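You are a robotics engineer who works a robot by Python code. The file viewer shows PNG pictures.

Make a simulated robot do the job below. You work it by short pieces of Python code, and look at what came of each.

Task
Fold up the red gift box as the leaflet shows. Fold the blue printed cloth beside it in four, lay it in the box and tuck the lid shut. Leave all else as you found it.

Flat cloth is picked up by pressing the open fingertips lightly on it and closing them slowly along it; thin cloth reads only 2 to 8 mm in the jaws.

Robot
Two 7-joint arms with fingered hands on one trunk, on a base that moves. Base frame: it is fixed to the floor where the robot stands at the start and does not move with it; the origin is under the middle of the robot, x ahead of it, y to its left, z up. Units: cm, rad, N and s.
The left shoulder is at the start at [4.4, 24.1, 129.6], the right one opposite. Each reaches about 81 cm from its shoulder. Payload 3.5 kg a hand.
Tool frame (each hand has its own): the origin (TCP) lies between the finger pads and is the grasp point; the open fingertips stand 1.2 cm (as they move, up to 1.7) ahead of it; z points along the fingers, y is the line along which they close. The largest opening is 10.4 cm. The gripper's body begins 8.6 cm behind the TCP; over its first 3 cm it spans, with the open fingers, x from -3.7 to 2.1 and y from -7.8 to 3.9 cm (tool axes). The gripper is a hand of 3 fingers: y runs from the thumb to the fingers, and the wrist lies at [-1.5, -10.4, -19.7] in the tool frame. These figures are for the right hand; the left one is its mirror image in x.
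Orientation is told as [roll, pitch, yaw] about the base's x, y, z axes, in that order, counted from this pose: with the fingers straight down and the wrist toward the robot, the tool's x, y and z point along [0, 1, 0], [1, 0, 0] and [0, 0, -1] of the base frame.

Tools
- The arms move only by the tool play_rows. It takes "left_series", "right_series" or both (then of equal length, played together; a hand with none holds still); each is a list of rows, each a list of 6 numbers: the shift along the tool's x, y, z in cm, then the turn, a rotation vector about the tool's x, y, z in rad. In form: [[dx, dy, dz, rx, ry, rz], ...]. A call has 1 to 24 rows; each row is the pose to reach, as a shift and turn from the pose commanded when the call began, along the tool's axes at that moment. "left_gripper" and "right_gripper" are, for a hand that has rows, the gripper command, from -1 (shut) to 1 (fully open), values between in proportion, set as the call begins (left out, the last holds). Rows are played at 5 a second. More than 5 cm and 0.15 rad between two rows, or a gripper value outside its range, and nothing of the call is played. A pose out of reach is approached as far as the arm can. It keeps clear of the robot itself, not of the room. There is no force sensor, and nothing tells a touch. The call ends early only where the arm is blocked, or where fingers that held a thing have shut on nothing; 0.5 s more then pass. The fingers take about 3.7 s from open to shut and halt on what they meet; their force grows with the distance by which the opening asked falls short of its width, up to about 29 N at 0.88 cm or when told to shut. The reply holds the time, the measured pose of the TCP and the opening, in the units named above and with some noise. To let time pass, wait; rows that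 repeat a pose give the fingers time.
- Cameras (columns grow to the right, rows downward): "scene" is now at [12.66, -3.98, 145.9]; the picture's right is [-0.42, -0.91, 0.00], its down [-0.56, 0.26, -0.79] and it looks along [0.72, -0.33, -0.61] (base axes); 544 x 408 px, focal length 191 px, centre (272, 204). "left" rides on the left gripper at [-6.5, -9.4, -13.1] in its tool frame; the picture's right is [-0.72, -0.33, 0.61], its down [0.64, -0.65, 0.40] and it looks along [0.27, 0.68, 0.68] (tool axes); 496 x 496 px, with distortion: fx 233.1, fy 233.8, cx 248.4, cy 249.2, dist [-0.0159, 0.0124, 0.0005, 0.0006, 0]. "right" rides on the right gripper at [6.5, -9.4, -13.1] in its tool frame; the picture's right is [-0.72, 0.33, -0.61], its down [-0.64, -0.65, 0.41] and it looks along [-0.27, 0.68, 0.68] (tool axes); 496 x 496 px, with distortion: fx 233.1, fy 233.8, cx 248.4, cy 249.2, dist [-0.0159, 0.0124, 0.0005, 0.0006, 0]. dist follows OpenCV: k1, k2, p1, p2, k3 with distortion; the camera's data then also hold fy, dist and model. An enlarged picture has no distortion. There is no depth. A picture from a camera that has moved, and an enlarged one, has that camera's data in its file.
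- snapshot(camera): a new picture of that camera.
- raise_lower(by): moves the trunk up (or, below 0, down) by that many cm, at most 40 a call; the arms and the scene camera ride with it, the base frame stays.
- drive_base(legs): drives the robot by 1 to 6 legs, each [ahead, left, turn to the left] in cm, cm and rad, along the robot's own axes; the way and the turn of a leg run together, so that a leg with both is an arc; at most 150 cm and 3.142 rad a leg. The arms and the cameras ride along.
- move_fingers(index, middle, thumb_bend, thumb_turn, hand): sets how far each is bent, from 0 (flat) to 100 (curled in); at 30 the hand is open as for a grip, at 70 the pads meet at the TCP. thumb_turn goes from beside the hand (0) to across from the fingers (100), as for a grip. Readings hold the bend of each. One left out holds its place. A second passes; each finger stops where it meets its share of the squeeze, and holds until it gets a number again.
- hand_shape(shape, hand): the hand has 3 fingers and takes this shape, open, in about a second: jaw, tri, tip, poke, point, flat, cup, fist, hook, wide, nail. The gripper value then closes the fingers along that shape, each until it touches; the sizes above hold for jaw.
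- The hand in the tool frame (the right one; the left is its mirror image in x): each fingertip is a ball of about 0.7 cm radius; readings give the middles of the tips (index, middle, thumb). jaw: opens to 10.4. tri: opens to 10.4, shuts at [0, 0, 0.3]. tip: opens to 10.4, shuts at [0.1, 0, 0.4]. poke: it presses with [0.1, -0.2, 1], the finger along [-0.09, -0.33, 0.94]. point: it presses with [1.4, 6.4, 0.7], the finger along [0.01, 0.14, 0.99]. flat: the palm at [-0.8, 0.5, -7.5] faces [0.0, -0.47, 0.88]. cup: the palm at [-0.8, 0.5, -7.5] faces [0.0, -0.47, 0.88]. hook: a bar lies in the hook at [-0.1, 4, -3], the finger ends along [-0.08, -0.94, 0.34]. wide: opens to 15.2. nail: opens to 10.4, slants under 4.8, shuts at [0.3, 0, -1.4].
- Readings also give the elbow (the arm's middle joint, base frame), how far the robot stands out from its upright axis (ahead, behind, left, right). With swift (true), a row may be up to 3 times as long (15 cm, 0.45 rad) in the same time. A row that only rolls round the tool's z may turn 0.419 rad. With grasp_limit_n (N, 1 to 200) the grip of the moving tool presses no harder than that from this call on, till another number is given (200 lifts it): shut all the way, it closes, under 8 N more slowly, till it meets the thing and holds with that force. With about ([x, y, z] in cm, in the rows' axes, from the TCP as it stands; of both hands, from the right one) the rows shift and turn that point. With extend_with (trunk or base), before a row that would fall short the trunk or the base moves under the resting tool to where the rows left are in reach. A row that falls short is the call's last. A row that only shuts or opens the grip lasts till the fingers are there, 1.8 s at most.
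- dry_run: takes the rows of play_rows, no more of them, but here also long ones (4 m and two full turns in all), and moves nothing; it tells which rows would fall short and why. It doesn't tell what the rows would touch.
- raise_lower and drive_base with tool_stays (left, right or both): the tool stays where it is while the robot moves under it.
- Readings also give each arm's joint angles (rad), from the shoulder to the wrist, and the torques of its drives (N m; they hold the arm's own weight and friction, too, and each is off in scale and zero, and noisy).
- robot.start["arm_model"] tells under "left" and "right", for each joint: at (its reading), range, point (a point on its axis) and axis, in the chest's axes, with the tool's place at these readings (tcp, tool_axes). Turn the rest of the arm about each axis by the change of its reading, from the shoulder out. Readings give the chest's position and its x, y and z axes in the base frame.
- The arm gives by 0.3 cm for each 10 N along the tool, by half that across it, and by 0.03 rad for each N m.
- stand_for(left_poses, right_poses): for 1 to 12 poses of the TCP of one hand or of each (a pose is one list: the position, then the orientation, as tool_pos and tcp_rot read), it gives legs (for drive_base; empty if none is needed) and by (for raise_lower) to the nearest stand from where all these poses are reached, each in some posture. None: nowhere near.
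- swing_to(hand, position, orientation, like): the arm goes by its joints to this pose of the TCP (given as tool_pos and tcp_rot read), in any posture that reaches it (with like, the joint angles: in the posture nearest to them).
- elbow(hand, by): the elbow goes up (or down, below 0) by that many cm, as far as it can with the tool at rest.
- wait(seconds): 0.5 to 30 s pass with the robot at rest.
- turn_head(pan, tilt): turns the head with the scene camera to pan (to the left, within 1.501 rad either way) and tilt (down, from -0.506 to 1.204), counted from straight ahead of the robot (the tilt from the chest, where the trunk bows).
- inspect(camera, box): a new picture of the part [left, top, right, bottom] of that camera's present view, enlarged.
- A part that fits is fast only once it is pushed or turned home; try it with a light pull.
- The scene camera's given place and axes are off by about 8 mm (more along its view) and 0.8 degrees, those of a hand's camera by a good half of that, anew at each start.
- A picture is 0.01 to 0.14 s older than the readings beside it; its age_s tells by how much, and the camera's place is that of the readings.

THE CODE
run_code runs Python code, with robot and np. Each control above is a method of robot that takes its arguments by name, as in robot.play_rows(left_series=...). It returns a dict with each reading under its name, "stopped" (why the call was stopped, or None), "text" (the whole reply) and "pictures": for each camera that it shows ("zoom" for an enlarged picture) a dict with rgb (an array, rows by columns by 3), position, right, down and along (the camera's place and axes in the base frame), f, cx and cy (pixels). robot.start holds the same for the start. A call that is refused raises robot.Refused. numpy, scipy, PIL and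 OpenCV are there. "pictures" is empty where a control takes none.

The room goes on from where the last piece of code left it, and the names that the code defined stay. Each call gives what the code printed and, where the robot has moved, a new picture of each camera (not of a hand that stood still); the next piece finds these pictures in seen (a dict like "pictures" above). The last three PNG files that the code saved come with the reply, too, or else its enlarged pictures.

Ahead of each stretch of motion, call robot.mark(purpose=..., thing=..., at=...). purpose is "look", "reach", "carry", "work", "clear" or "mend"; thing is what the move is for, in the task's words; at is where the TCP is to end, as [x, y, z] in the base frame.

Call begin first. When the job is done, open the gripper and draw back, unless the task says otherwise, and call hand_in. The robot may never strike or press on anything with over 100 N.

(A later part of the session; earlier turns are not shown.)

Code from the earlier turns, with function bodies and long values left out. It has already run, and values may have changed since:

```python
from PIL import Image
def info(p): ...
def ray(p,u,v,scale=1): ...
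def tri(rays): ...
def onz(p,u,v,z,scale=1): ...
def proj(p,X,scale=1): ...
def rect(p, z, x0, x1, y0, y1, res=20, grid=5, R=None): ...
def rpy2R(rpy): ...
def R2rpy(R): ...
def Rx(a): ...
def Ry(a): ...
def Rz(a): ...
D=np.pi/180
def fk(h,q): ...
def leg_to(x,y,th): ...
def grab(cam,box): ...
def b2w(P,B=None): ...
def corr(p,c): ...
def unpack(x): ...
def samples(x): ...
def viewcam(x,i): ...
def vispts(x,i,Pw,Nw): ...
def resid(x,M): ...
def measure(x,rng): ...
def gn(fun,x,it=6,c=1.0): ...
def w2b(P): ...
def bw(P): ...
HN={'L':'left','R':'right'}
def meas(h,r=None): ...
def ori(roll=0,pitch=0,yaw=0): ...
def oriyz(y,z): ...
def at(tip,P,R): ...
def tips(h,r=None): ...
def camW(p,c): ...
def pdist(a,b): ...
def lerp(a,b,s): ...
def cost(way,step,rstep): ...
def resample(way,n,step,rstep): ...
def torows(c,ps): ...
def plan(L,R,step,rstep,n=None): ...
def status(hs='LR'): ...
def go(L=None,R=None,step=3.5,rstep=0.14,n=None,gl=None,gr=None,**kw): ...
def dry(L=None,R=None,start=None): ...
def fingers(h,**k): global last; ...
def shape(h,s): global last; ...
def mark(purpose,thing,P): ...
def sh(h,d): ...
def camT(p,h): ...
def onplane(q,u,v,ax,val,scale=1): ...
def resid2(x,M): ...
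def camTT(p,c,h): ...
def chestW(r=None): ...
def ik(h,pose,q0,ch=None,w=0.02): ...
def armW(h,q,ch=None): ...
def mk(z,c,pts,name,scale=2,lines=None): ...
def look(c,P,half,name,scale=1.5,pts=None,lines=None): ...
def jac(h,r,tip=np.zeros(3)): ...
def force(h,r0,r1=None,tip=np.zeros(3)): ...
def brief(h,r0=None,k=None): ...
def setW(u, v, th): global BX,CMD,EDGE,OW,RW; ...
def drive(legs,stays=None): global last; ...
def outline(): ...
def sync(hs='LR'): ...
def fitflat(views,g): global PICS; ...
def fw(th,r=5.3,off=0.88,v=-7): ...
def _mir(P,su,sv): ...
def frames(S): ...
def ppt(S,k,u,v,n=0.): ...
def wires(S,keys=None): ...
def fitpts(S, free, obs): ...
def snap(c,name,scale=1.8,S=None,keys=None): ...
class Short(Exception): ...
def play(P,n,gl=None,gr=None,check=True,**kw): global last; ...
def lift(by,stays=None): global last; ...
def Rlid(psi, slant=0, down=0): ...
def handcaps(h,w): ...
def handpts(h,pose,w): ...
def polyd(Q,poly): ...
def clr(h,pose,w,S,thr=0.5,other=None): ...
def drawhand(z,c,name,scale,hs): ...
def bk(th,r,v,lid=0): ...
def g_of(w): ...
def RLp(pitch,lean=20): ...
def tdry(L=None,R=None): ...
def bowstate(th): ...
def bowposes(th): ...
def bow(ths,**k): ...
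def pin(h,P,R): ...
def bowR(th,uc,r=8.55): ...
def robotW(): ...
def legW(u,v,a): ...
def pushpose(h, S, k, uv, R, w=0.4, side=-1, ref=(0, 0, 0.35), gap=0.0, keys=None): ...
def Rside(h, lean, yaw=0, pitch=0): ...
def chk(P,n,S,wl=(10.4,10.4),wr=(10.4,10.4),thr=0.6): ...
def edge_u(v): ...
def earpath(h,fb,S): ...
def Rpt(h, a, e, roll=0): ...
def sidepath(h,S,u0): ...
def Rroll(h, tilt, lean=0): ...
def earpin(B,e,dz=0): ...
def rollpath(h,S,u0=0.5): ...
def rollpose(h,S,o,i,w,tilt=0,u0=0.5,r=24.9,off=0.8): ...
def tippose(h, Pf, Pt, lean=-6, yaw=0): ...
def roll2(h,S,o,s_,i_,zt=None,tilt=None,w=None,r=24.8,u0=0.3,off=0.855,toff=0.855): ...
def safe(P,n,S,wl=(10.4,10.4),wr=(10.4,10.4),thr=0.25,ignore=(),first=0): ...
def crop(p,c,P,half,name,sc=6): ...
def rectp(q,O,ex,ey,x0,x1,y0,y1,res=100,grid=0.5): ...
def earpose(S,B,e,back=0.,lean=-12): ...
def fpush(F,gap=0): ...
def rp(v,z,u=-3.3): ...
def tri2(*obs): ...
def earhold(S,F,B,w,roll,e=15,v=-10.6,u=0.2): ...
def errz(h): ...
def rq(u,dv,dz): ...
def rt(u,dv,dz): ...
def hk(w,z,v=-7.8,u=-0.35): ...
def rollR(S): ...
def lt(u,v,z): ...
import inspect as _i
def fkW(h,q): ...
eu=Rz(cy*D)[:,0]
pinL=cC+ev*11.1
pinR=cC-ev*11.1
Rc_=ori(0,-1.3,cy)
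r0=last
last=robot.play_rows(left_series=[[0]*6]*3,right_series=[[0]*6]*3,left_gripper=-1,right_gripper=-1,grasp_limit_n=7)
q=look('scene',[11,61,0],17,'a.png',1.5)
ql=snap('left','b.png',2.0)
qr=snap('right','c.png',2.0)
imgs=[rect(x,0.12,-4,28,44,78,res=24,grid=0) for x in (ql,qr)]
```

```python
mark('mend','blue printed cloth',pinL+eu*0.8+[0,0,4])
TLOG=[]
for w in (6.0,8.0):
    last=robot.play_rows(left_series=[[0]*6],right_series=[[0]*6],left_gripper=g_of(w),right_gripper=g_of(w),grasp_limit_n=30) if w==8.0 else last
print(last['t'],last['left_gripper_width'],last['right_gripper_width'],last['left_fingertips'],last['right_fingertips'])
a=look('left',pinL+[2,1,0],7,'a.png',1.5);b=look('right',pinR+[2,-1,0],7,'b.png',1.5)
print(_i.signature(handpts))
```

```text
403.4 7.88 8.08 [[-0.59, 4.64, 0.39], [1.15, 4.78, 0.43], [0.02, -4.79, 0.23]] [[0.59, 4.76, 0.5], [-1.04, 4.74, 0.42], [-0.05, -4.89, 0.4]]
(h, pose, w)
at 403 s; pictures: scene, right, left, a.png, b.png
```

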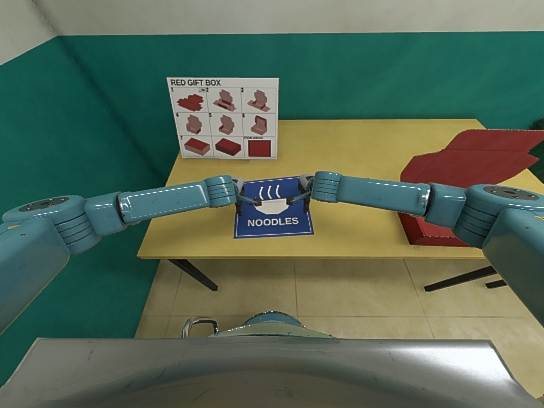

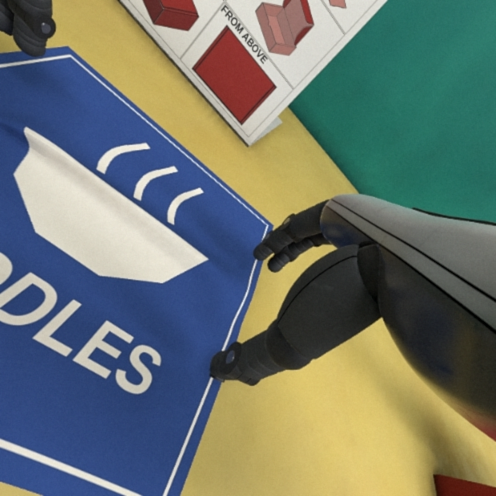

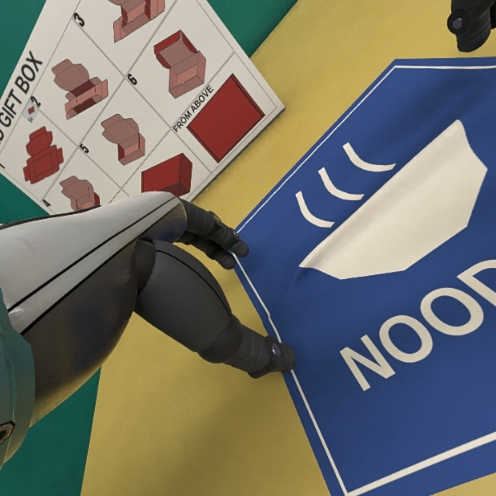

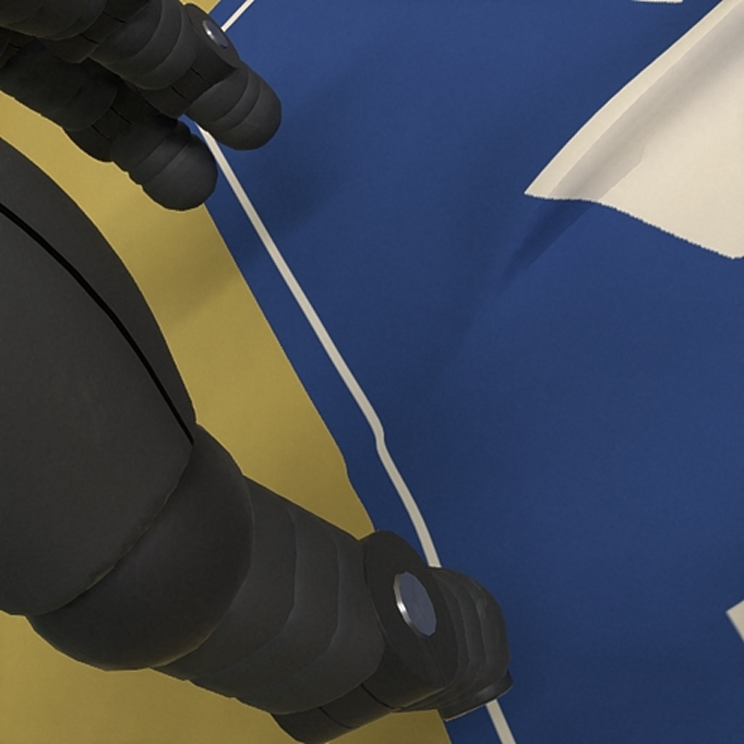

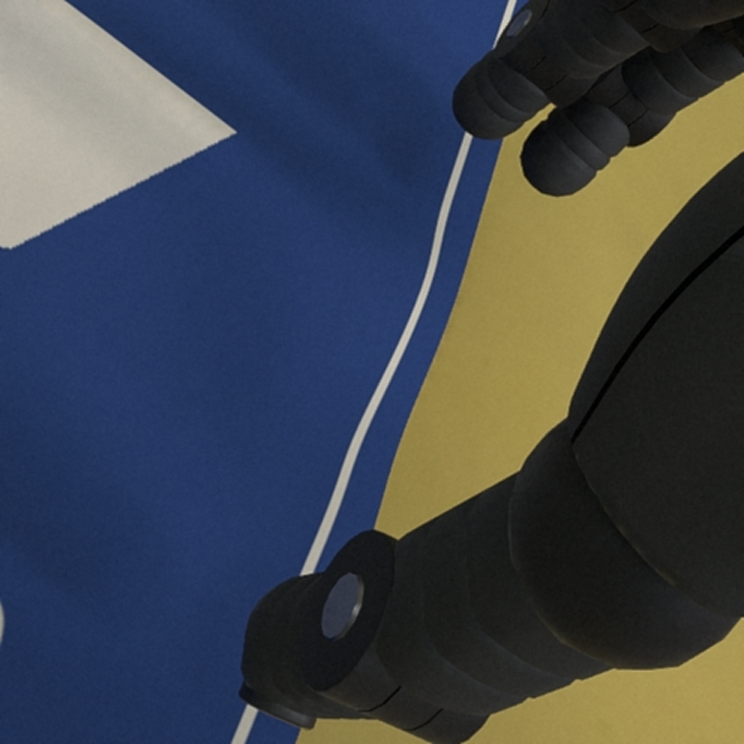

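```python
cy=5.7;eu=Rz(cy*D)[:,0];ev=Rz(cy*D)[:,1]
pinL=np.array([11.2,72.15,0]);pinR=np.array([13.75,50.65,0])
Rc_=ori(0,-0.6,cy)
r0=last
mark('mend','blue printed cloth',pinL+[0,0,1.1])
go(L=[(pinL+[0,0,2.0],Rc_),(pinL+[0,0,1.12],Rc_)],R=[(pinR+[0,0,2.0],Rc_),(pinR+[0,0,1.15],Rc_)],n=4)
brief('L',r0);brief('R',r0)
```

```text
L err [ 0.05 -0.06  0.08] [0.1 0.1 0. ] tips [[15.93, 71.96, 0.85], [15.9, 73.71, 0.82], [6.48, 71.63, 0.93]] [40.0, 39.0, 40.0, 98.0] F [-0.3  0.1  0.6]
R err [ 0.01 -0.01  0.03] [-0.1  0.3  0. ] tips [[18.44, 51.7, 0.7], [18.58, 50.07, 0.79], [8.9, 50.1, 0.76]] [40.0, 39.0, 38.0, 99.0] F [ 0.1 -0.2 -0.2]
at 405 s; pictures: scene, right, left
```

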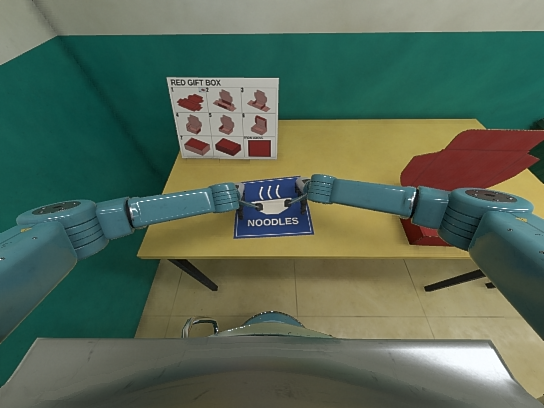

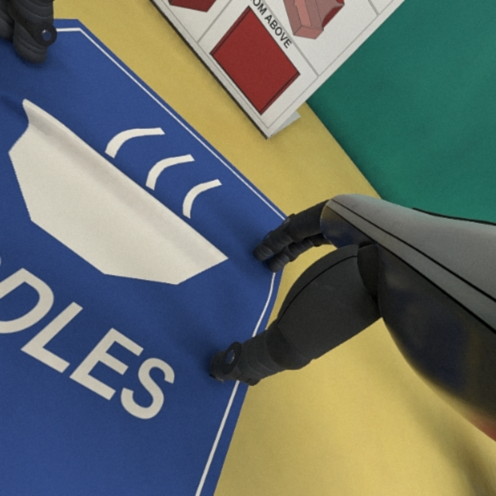

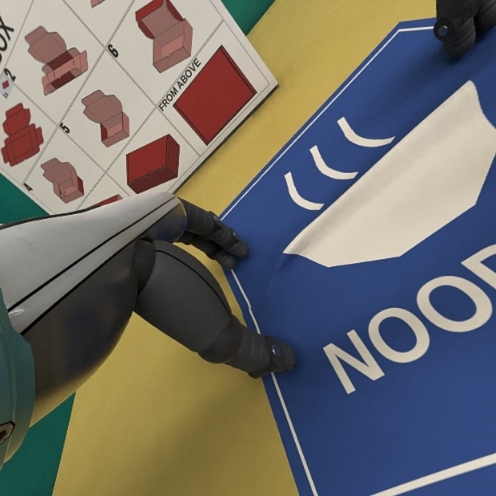

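```python
go(L=[(pinL+[0,0,0.97],Rc_)],R=[(pinR+[0,0,1.0],Rc_)],n=1)
brief('L',r0);brief('R',r0)
def wrench(h,r0,r1=None):
    # vertical loads on fingers / thumb from joint torques
    r1=r1 or last;n=HN[h];dt=np.array(r1[n+'_joint torques'])-np.array(r0[n+'_joint torques'])
    w=1/np.array([.35,.35,.3,.3,.06,.06,.04]);T=np.array(r1[n+'_fingertips'])
    Jf=jac(h,r1,T[:2].mean(0));Jt=jac(h,r1,T[2])
    A=np.stack([Jf[:,2],Jt[:,2],(Jf[:,0]+Jt[:,0])/2,(Jf[:,1]+Jt[:,1])/2],1)
    return (-np.linalg.lstsq(A*w[:,None],dt*w,rcond=None)[0]).round(1)
print(wrench('L',r0),wrench('R',r0))
a=look('left',pinL+[0,0,0],7.5,'a.png',1.5);b=look('right',pinR+[0,0,0],7.5,'b.png',1.5)
```

```text
L err [ 0.05 -0.08  0.15] [ 0.1 -0.1 -0.1] tips [[15.93, 71.93, 0.79], [15.9, 73.68, 0.75], [6.48, 71.62, 0.83]] [40.0, 39.0, 40.0, 98.0] F [-0.2  0.1  2.5]
R err [-0.02  0.    0.07] [-0.   0.2  0. ] tips [[18.41, 51.71, 0.6], [18.56, 50.09, 0.68], [8.87, 50.11, 0.64]] [40.0, 39.0, 38.0, 99.0] F [-0.2 -0.4  1.6]
[-1.5  4.   1.   0.2] [ 0.8  0.7 -0.1 -0.4]
at 405 s; pictures: scene, a.png, b.png
```

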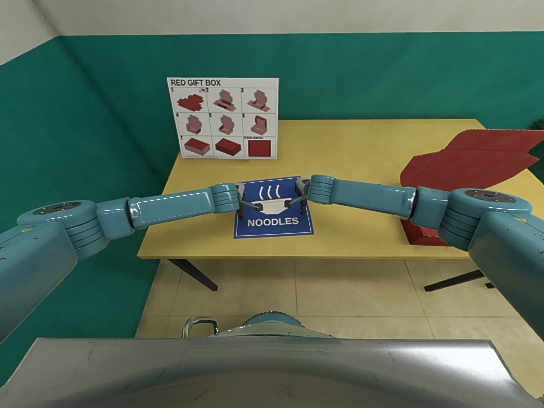

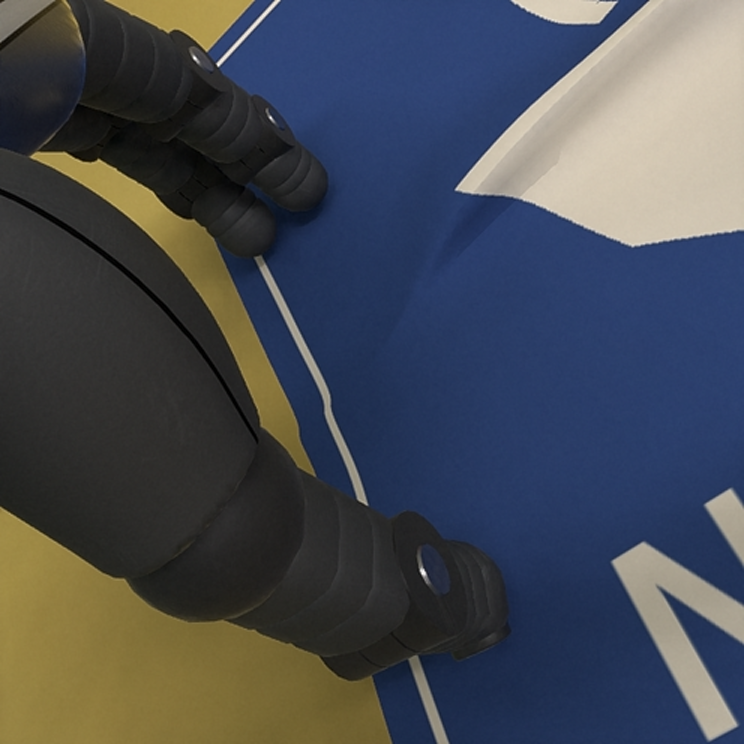

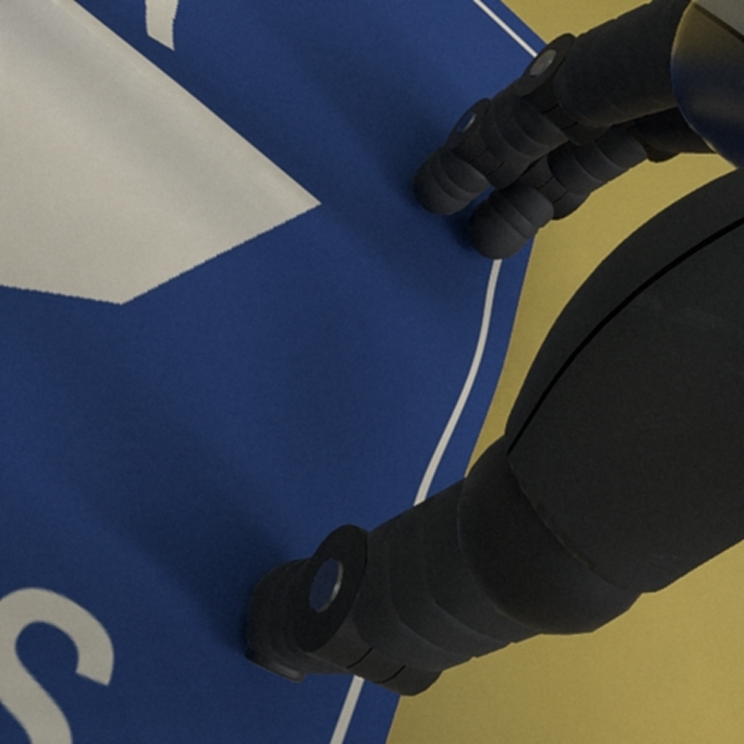

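```python
mark('work','blue printed cloth',pinL+[0,0,0.95])
RcL=ori(0,0.6,cy);RcR=ori(0,0.0,cy)
go(L=[(pinL+[0,0,0.93],RcL)],R=[(pinR+[0,0,0.93],RcR)],n=1)
print(wrench('L',r0),wrench('R',r0))
def rep(name='a.png'):
    print(last['t'],last['left_gripper_width'],last['right_gripper_width'],'L',wrench('L',r0),round(errz('L'),2),'R',wrench('R',r0),round(errz('R'),2))
    q=look('scene',[11,61,0],17,name,1.5);Image.fromarray(rect(q,0.12,-4,28,44,78,res=24,grid=5)).save(name)
last=robot.play_rows(left_series=[[0]*6],right_series=[[0]*6],left_gripper=g_of(5.5),right_gripper=g_of(5.5),grasp_limit_n=7)
rep()
a=look('left',pinL+[0,0,0],7.5,'b.png',1.5);b=look('right',pinR+[0,0,0],7.5,'c.png',1.5)
```

```text
[ 4.4 -1.4 -0.3  0.4] [ 1.5  1.3  0.6 -0.3]
407.5 5.56 4.16 L [ 3.  -0.4  1.5 -0.5] 0.26 R [ 3.5  0.2 -1.  -0.3] 0.19
at 408 s; pictures: scene, right, left, a.png, b.png, c.png
```

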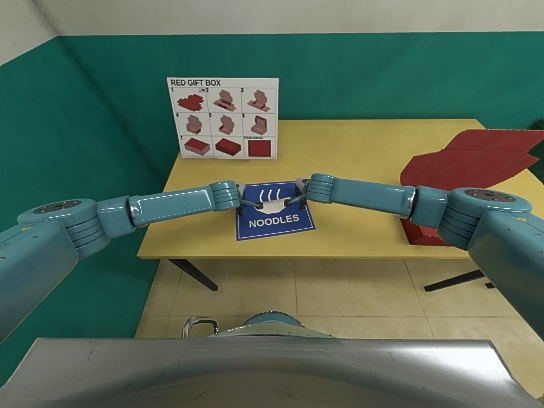

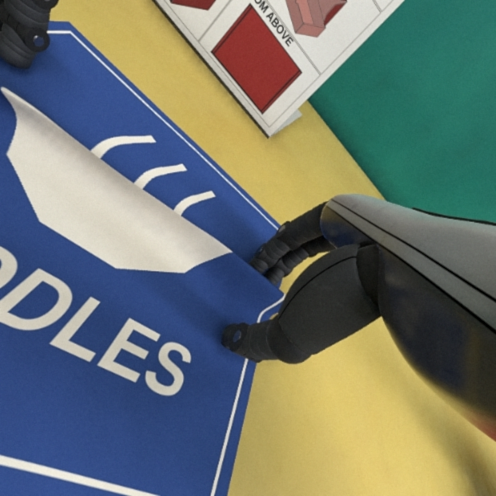

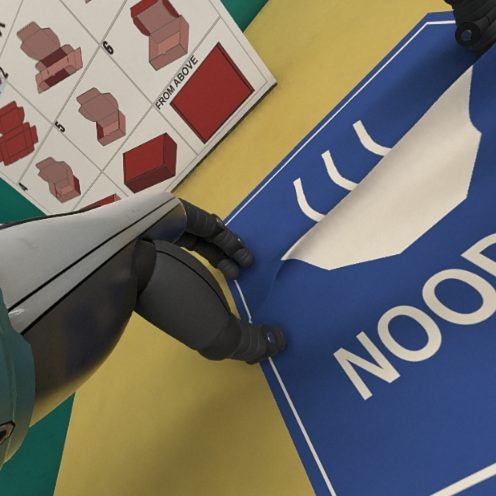

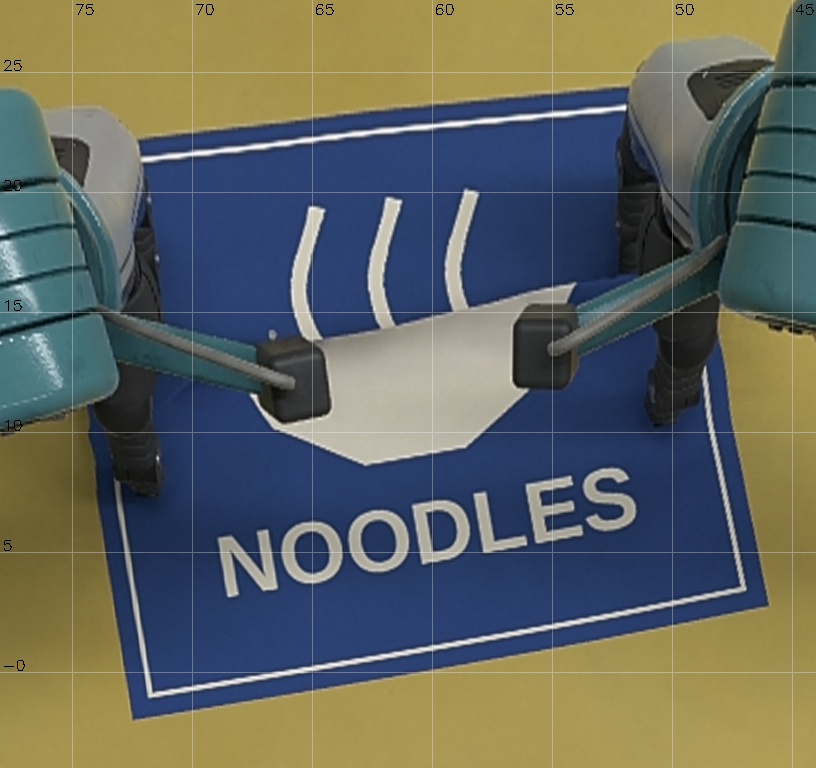

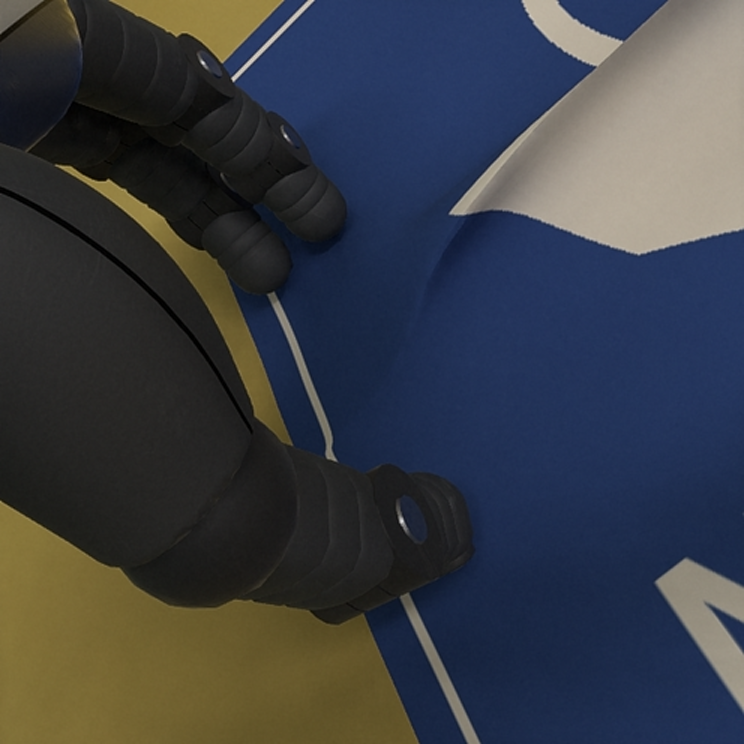

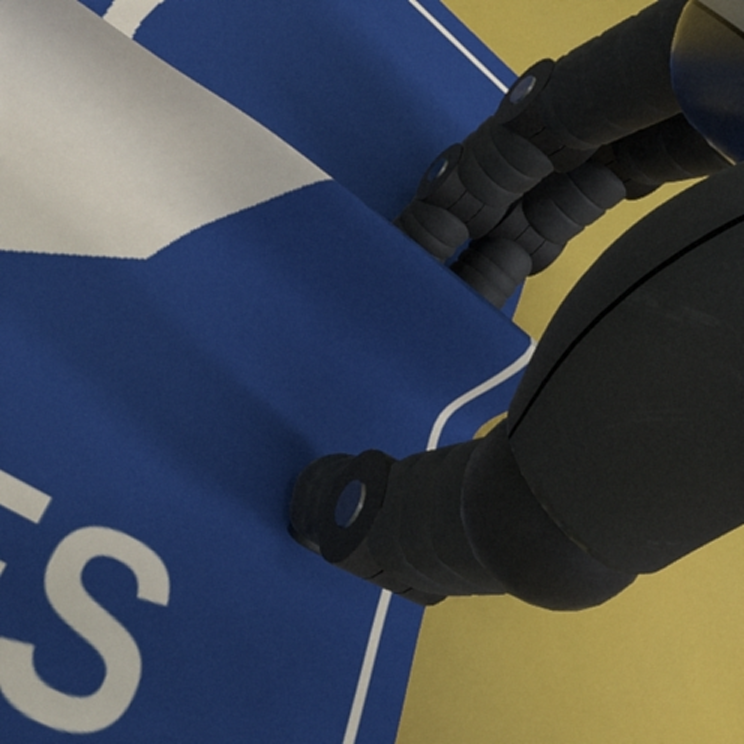

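```python
mark('mend','blue printed cloth',pinL-eu*1.15+[0,0,0.9])
pinL=pinL-eu*1.15-ev*0.25
go(L=[(pinL+[0,0,0.97],RcL)],n=3,gl=g_of(7.9),grasp_limit_n=30)
RcL=ori(0,-0.1,cy)
go(L=[(pinL+[0,0,0.87],RcL)],n=1)
rep()
a=look('left',pinL+[0,0,0],7.5,'b.png',1.5)
```

```text
409.6 7.7 4.0 L [ 1.8  0.6  1.8 -0.7] 0.24 R [ 1.   2.1 -0.2  0.1] 0.19
at 410 s; pictures: scene, left, a.png, b.png
```

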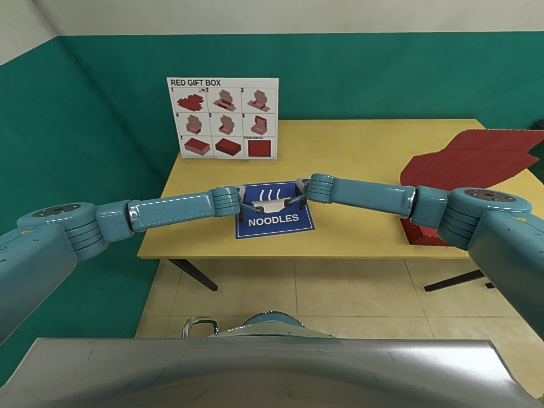

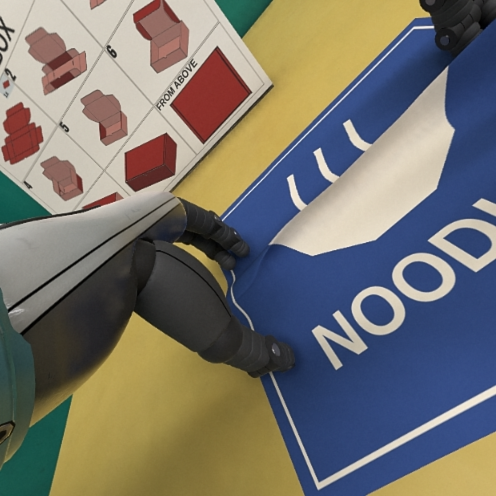

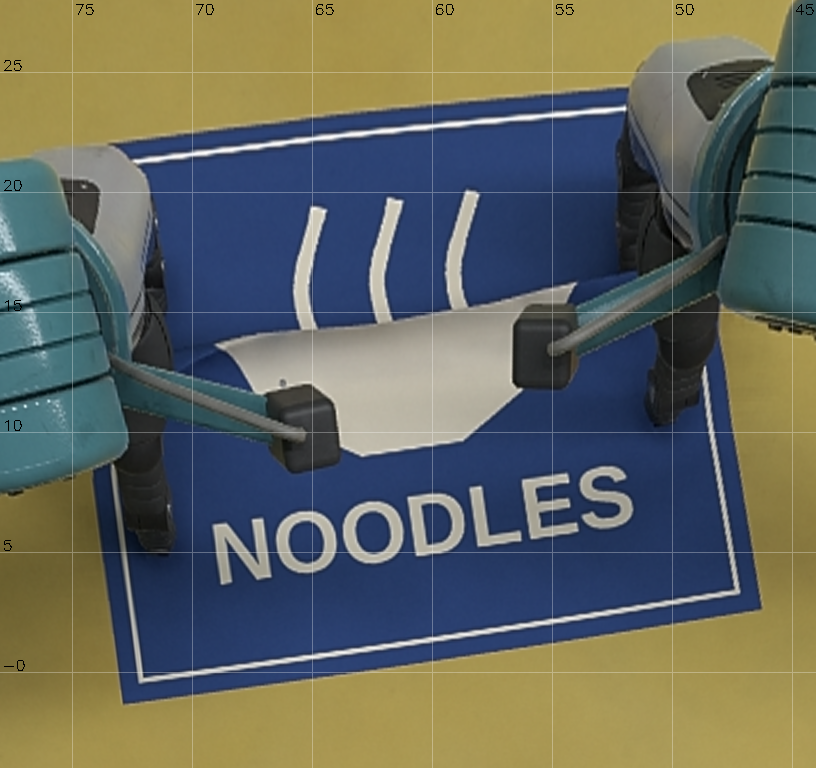

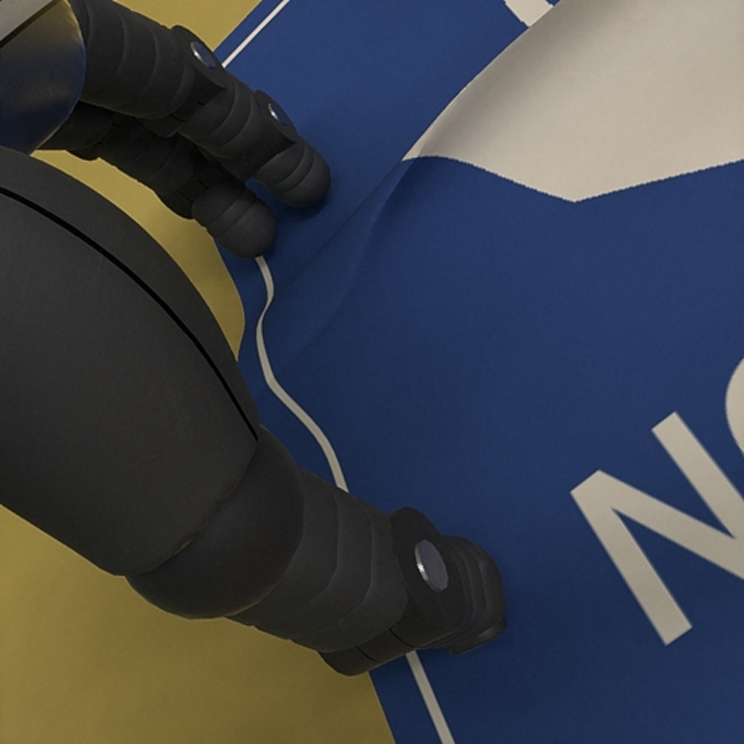

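```python
mark('work','blue printed cloth',pinL+[0,0,0.85])
RcL=ori(0,-0.35,cy)
go(L=[(pinL+[0,0,0.85],RcL)],n=1)
last=robot.play_rows(left_series=[[0]*6],left_gripper=g_of(4.2),grasp_limit_n=7)
rep()
a=look('left',pinL+[0,0,0],7.5,'b.png',1.5)
```

```text
411.4 3.62 4.0 L [0.2 5.3 0.2 0.1] 0.26 R [ 3.3  0.2 -0.8 -0.1] 0.19
at 412 s; pictures: scene, left, a.png, b.png
```

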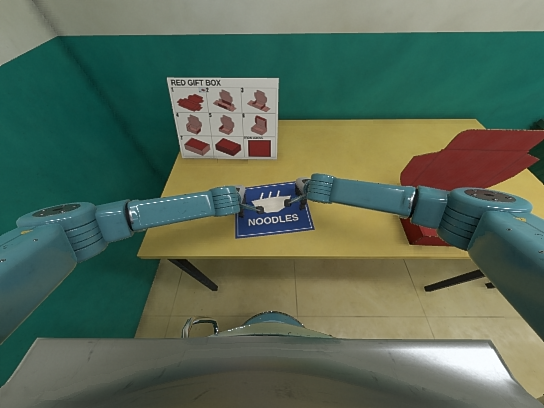

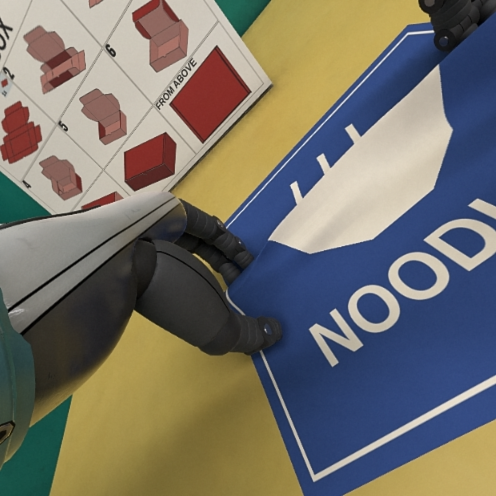

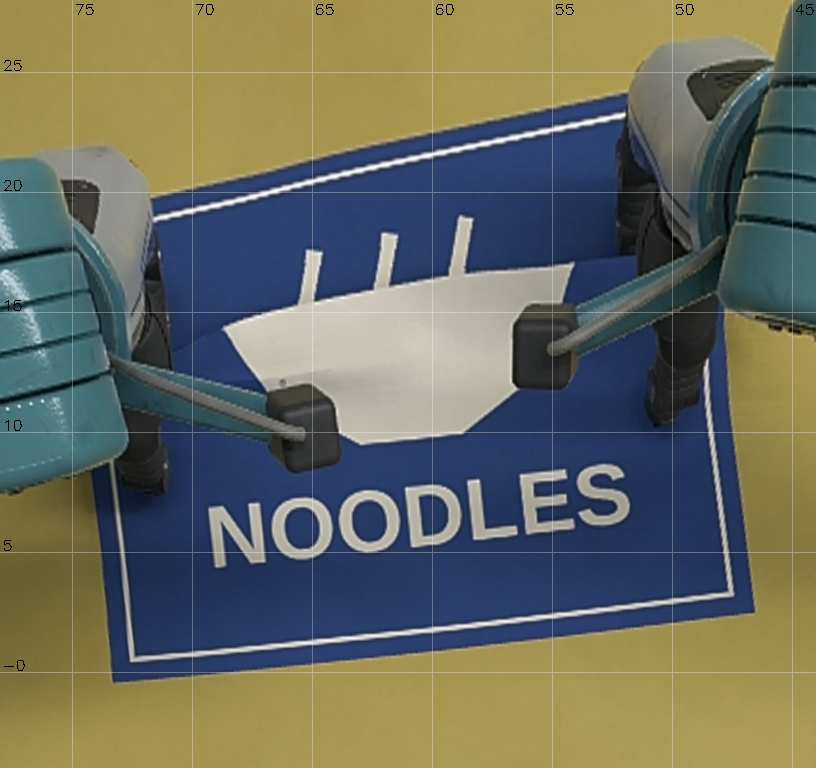

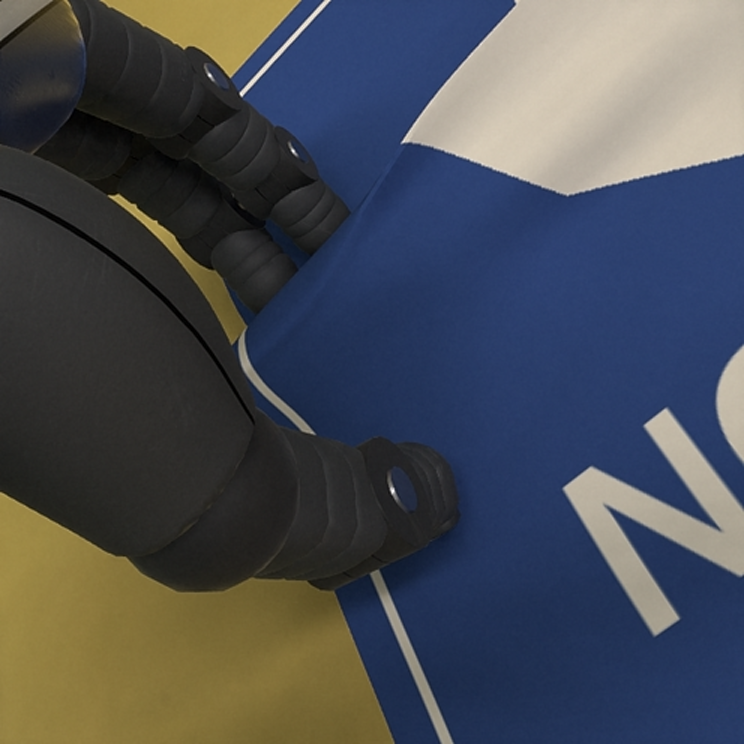

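```python
last=robot.play_rows(left_series=[[0]*6]*2,right_series=[[0]*6]*2,left_gripper=-1,right_gripper=-1,grasp_limit_n=7)
rep()
print(last['left_fingertips'],last['right_fingertips'])
a=look('left',pinL+[0,0,0],7.5,'b.png',1.5);b=look('right',pinR+[0,0,0],7.5,'c.png',1.5)
```

```text
417.9 4.38 0.84 L [-5.4 10.4  1.9 -0.2] 0.27 R [ 1.8 -1.5  1.3  0.2] 0.07
[[-0.6, 2.84, 0.26], [1.11, 2.87, 0.41], [-0.01, -2.9, 0.23]] [[0.62, 0.55, 0.28], [-1.12, 0.88, 0.31], [0.11, -0.7, 0.08]]
at 418 s; pictures: scene, right, a.png, b.png, c.png
```

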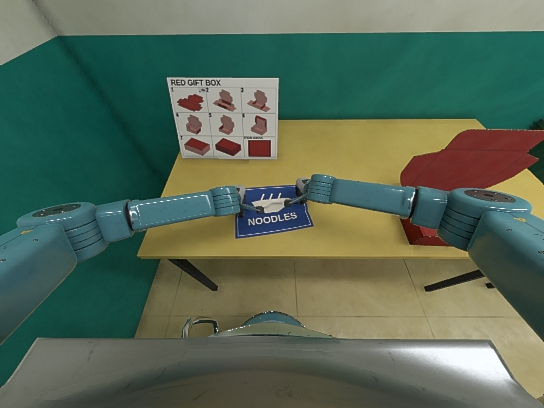

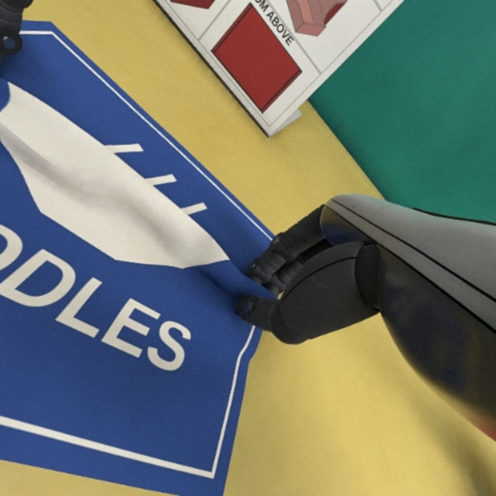

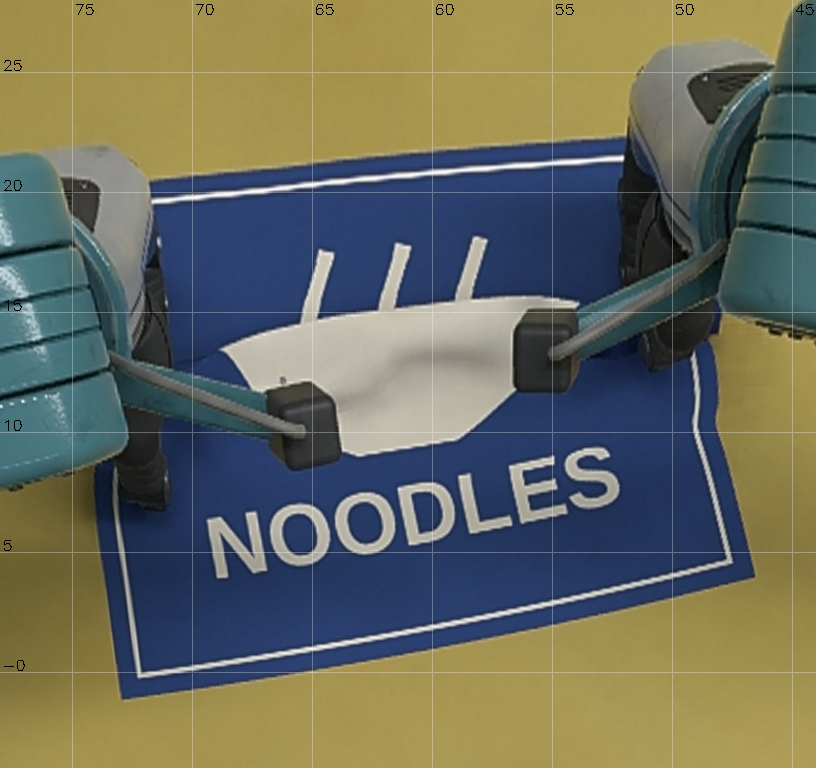

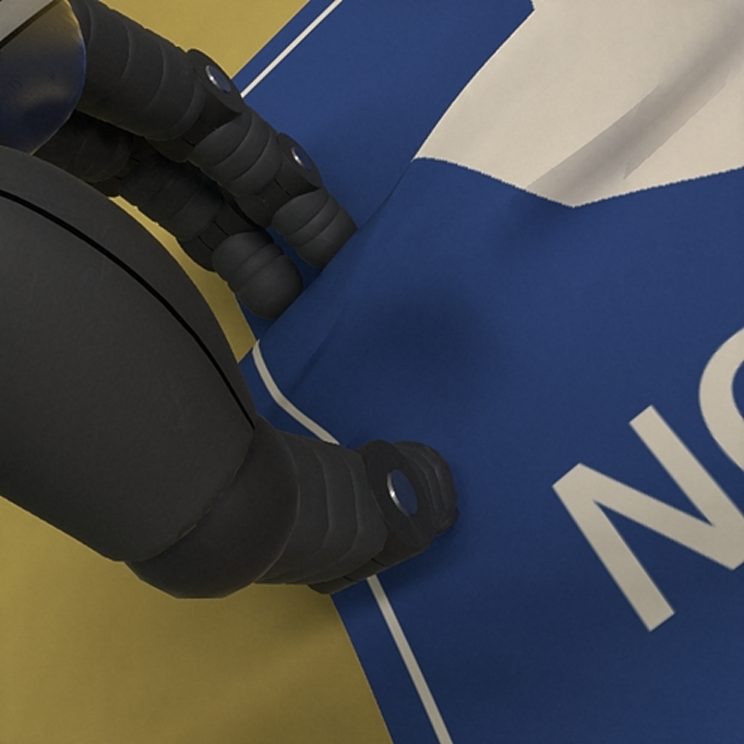

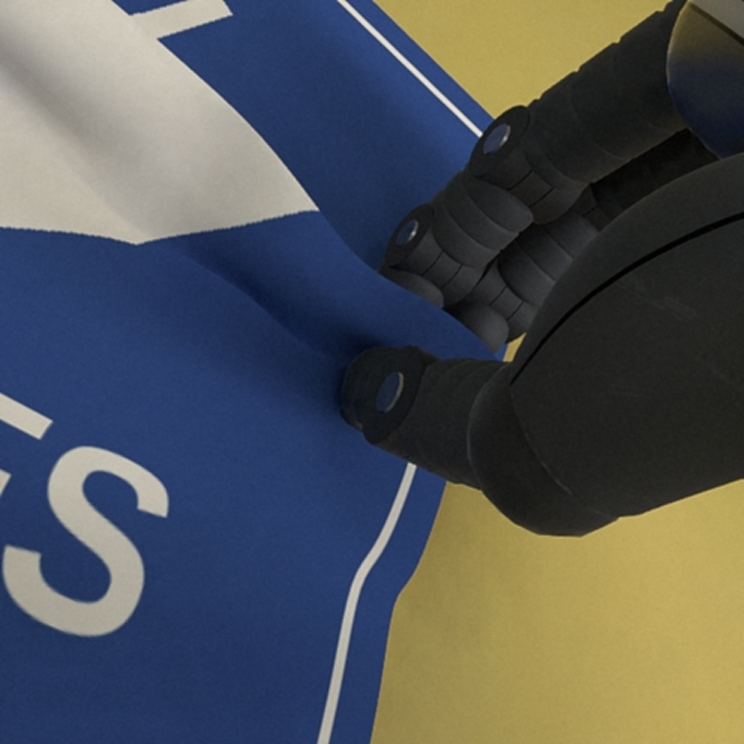

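```python
RcL=ori(0,0.0,cy)
go(L=[(pinL+[0,0,0.93],RcL)],n=1)
print(wrench('L',r0),last['left_gripper_width'])
last=robot.play_rows(left_series=[[0]*6],left_gripper=-1,grasp_limit_n=18)
rep()
print(last['left_fingertips'],last['right_fingertips'])
a=look('left',pinL+[0,0,0],7.5,'b.png',1.5)
```

```text
[-5.   9.7  1.1  0.2] 4.28
418.8 4.1 0.84 L [-0.2  3.6  1.5 -0.3] 0.25 R [ 2.  -1.3  0.8 -0.1] 0.07
[[-0.61, 2.75, 0.39], [1.11, 2.87, 0.41], [-0.01, -2.9, 0.23]] [[0.62, 0.55, 0.28], [-1.12, 0.88, 0.31], [0.11, -0.7, 0.08]]
at 419 s; pictures: scene, a.png, b.png
```

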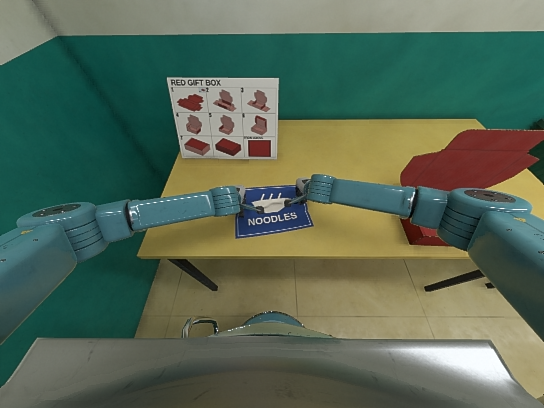

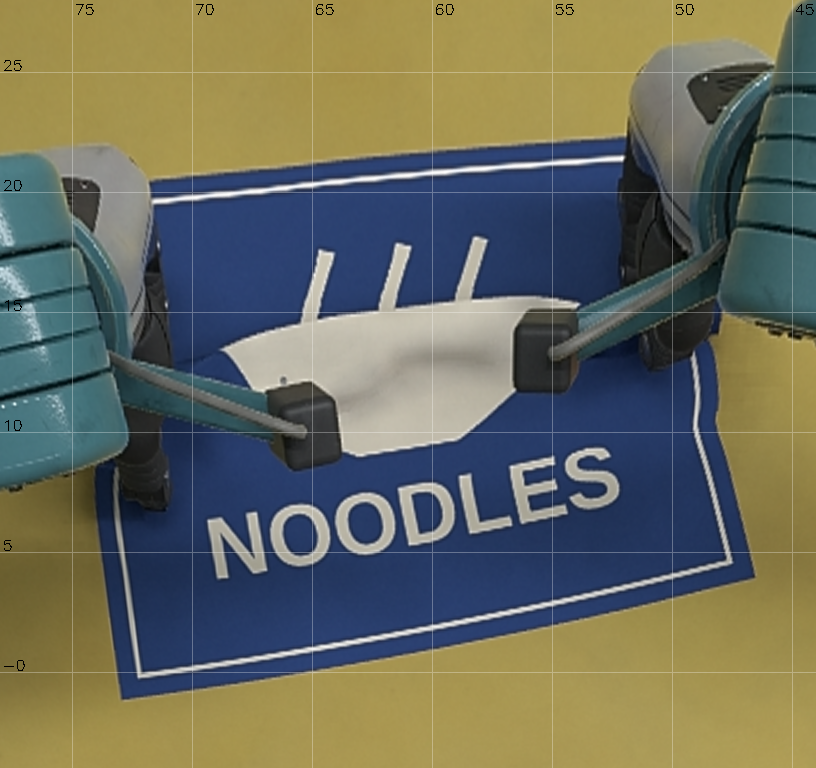

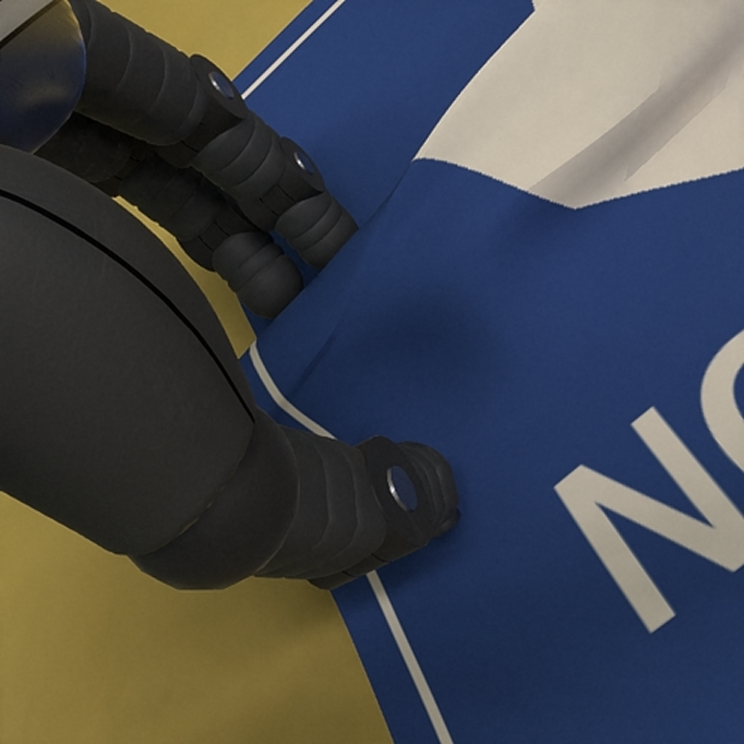

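```python
go(L=[(pinL+[0,0,1.03],RcL)],n=5,gl=-1,grasp_limit_n=25)
rep()
print(last['left_fingertips'],last['right_fingertips'])
a=look('left',pinL+[0,0,0],7.5,'b.png',1.5)
```

```text
420.1 4.12 0.84 L [ 1.2  0.   0.8 -0.8] 0.15 R [ 3.1 -1.5  0.1 -0.2] 0.07
[[-0.61, 2.75, 0.39], [1.11, 2.87, 0.41], [-0.01, -2.9, 0.23]] [[0.62, 0.55, 0.28], [-1.12, 0.88, 0.31], [0.11, -0.7, 0.08]]
at 420 s; pictures: scene, a.png, b.png
```

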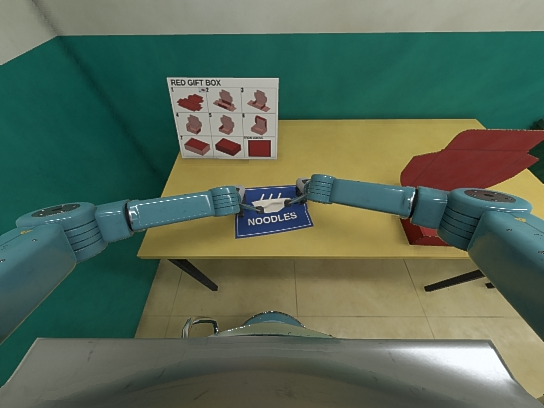

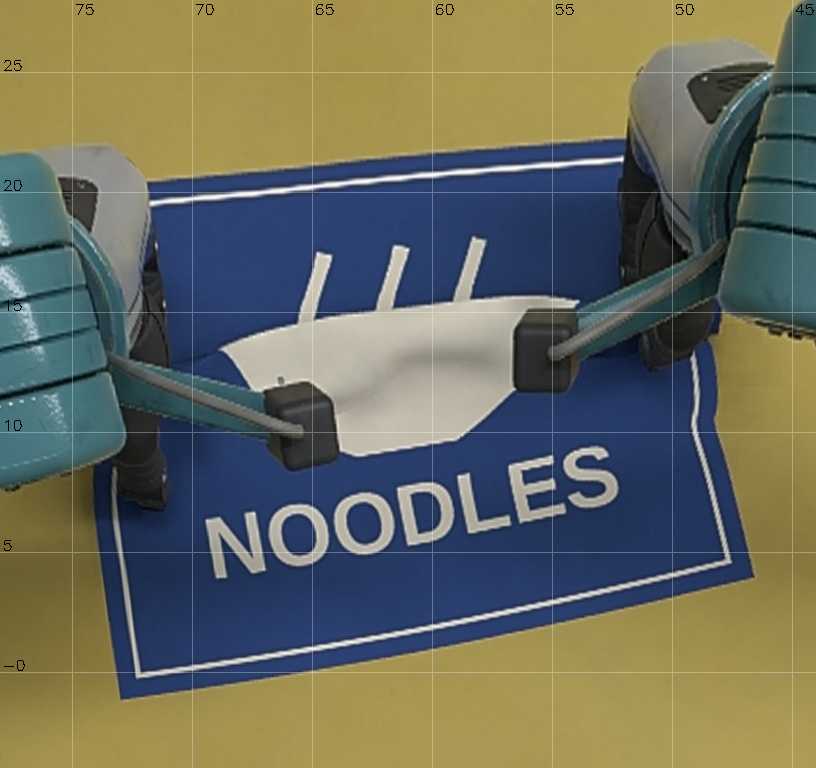

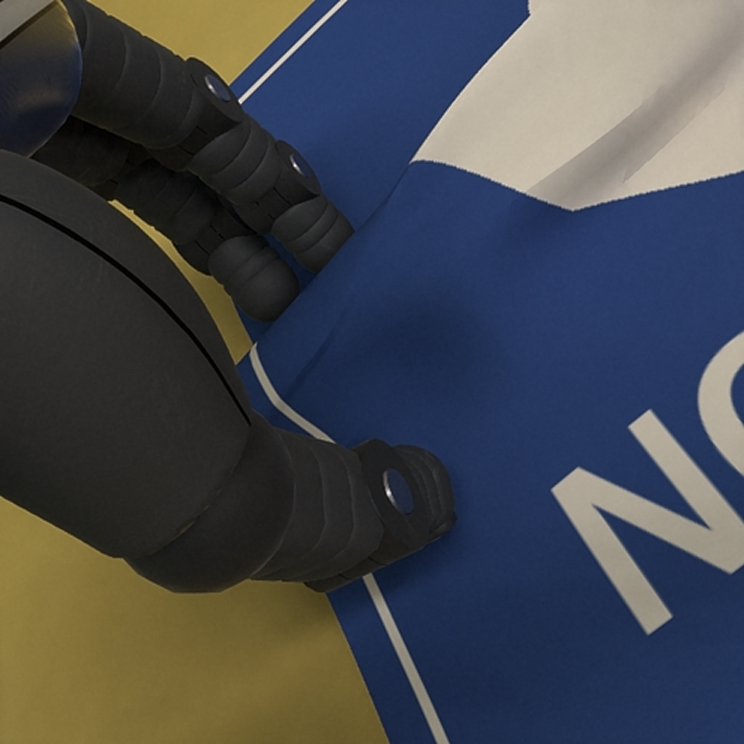

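```python
print(last['text'][:700])
last=robot.play_rows(left_series=[[0]*6],left_gripper=g_of(1.3),grasp_limit_n=200)
rep()
print(last['left_fingertips'],last['right_fingertips'])
a=look('left',pinL+[0,0,0],7.5,'b.png',1.5)
```

```text
t: 420.1
left_tool_pos: [57.48, 47.17, 81.25]
left_tcp_rot: [0.0, -0.004, 0.232]
left_gripper_width: 4.12
left_shape: jaw
left_bend: [54.0, 54.0, 55.0, 100.0]
left_fingertips: [[-0.61, 2.75, 0.39], [1.11, 2.87, 0.41], [-0.01, -2.9, 0.23]]
left_joint angles: [1.025, 0.476, -1.531, 1.618, 0.321, -1.22, 1.468]
left_joint torques: [11.19, 1.33, 4.17, 2.5, -0.19, -0.1, 0.01]
left_elbow: [31.4, 68.2, 108.5]
right_tool_pos: [63.91, 26.77, 81.07]
right_tcp_rot: [0.0, 0.0, 0.234]
right_gripper_width: 0.84
right_shape: jaw
right_bend: [71.0, 70.0, 67.0, 100.0]
right_fingertips: [[0.62, 0.55, 0.28], [-1.12, 0.88, 0.31], [0.11, -0.7, 0.08]]
right_joint angles: [1.115, 0.466, -1.6, 1.48, 0.438, -0.997, 1
425.4 4.08 0.84 L [-1.5  4.2  0.7 -0.3] 0.16 R [ 1.2  0.   0.9 -0. ] 0.07
[[-0.61, 2.75, 0.39], [1.11, 2.87, 0.41], [-0.01, -2.9, 0.23]] [[0.62, 0.55, 0.28], [-1.12, 0.88, 0.31], [0.11, -0.7, 0.08]]
at 425 s; pictures: scene, a.png, b.png
```

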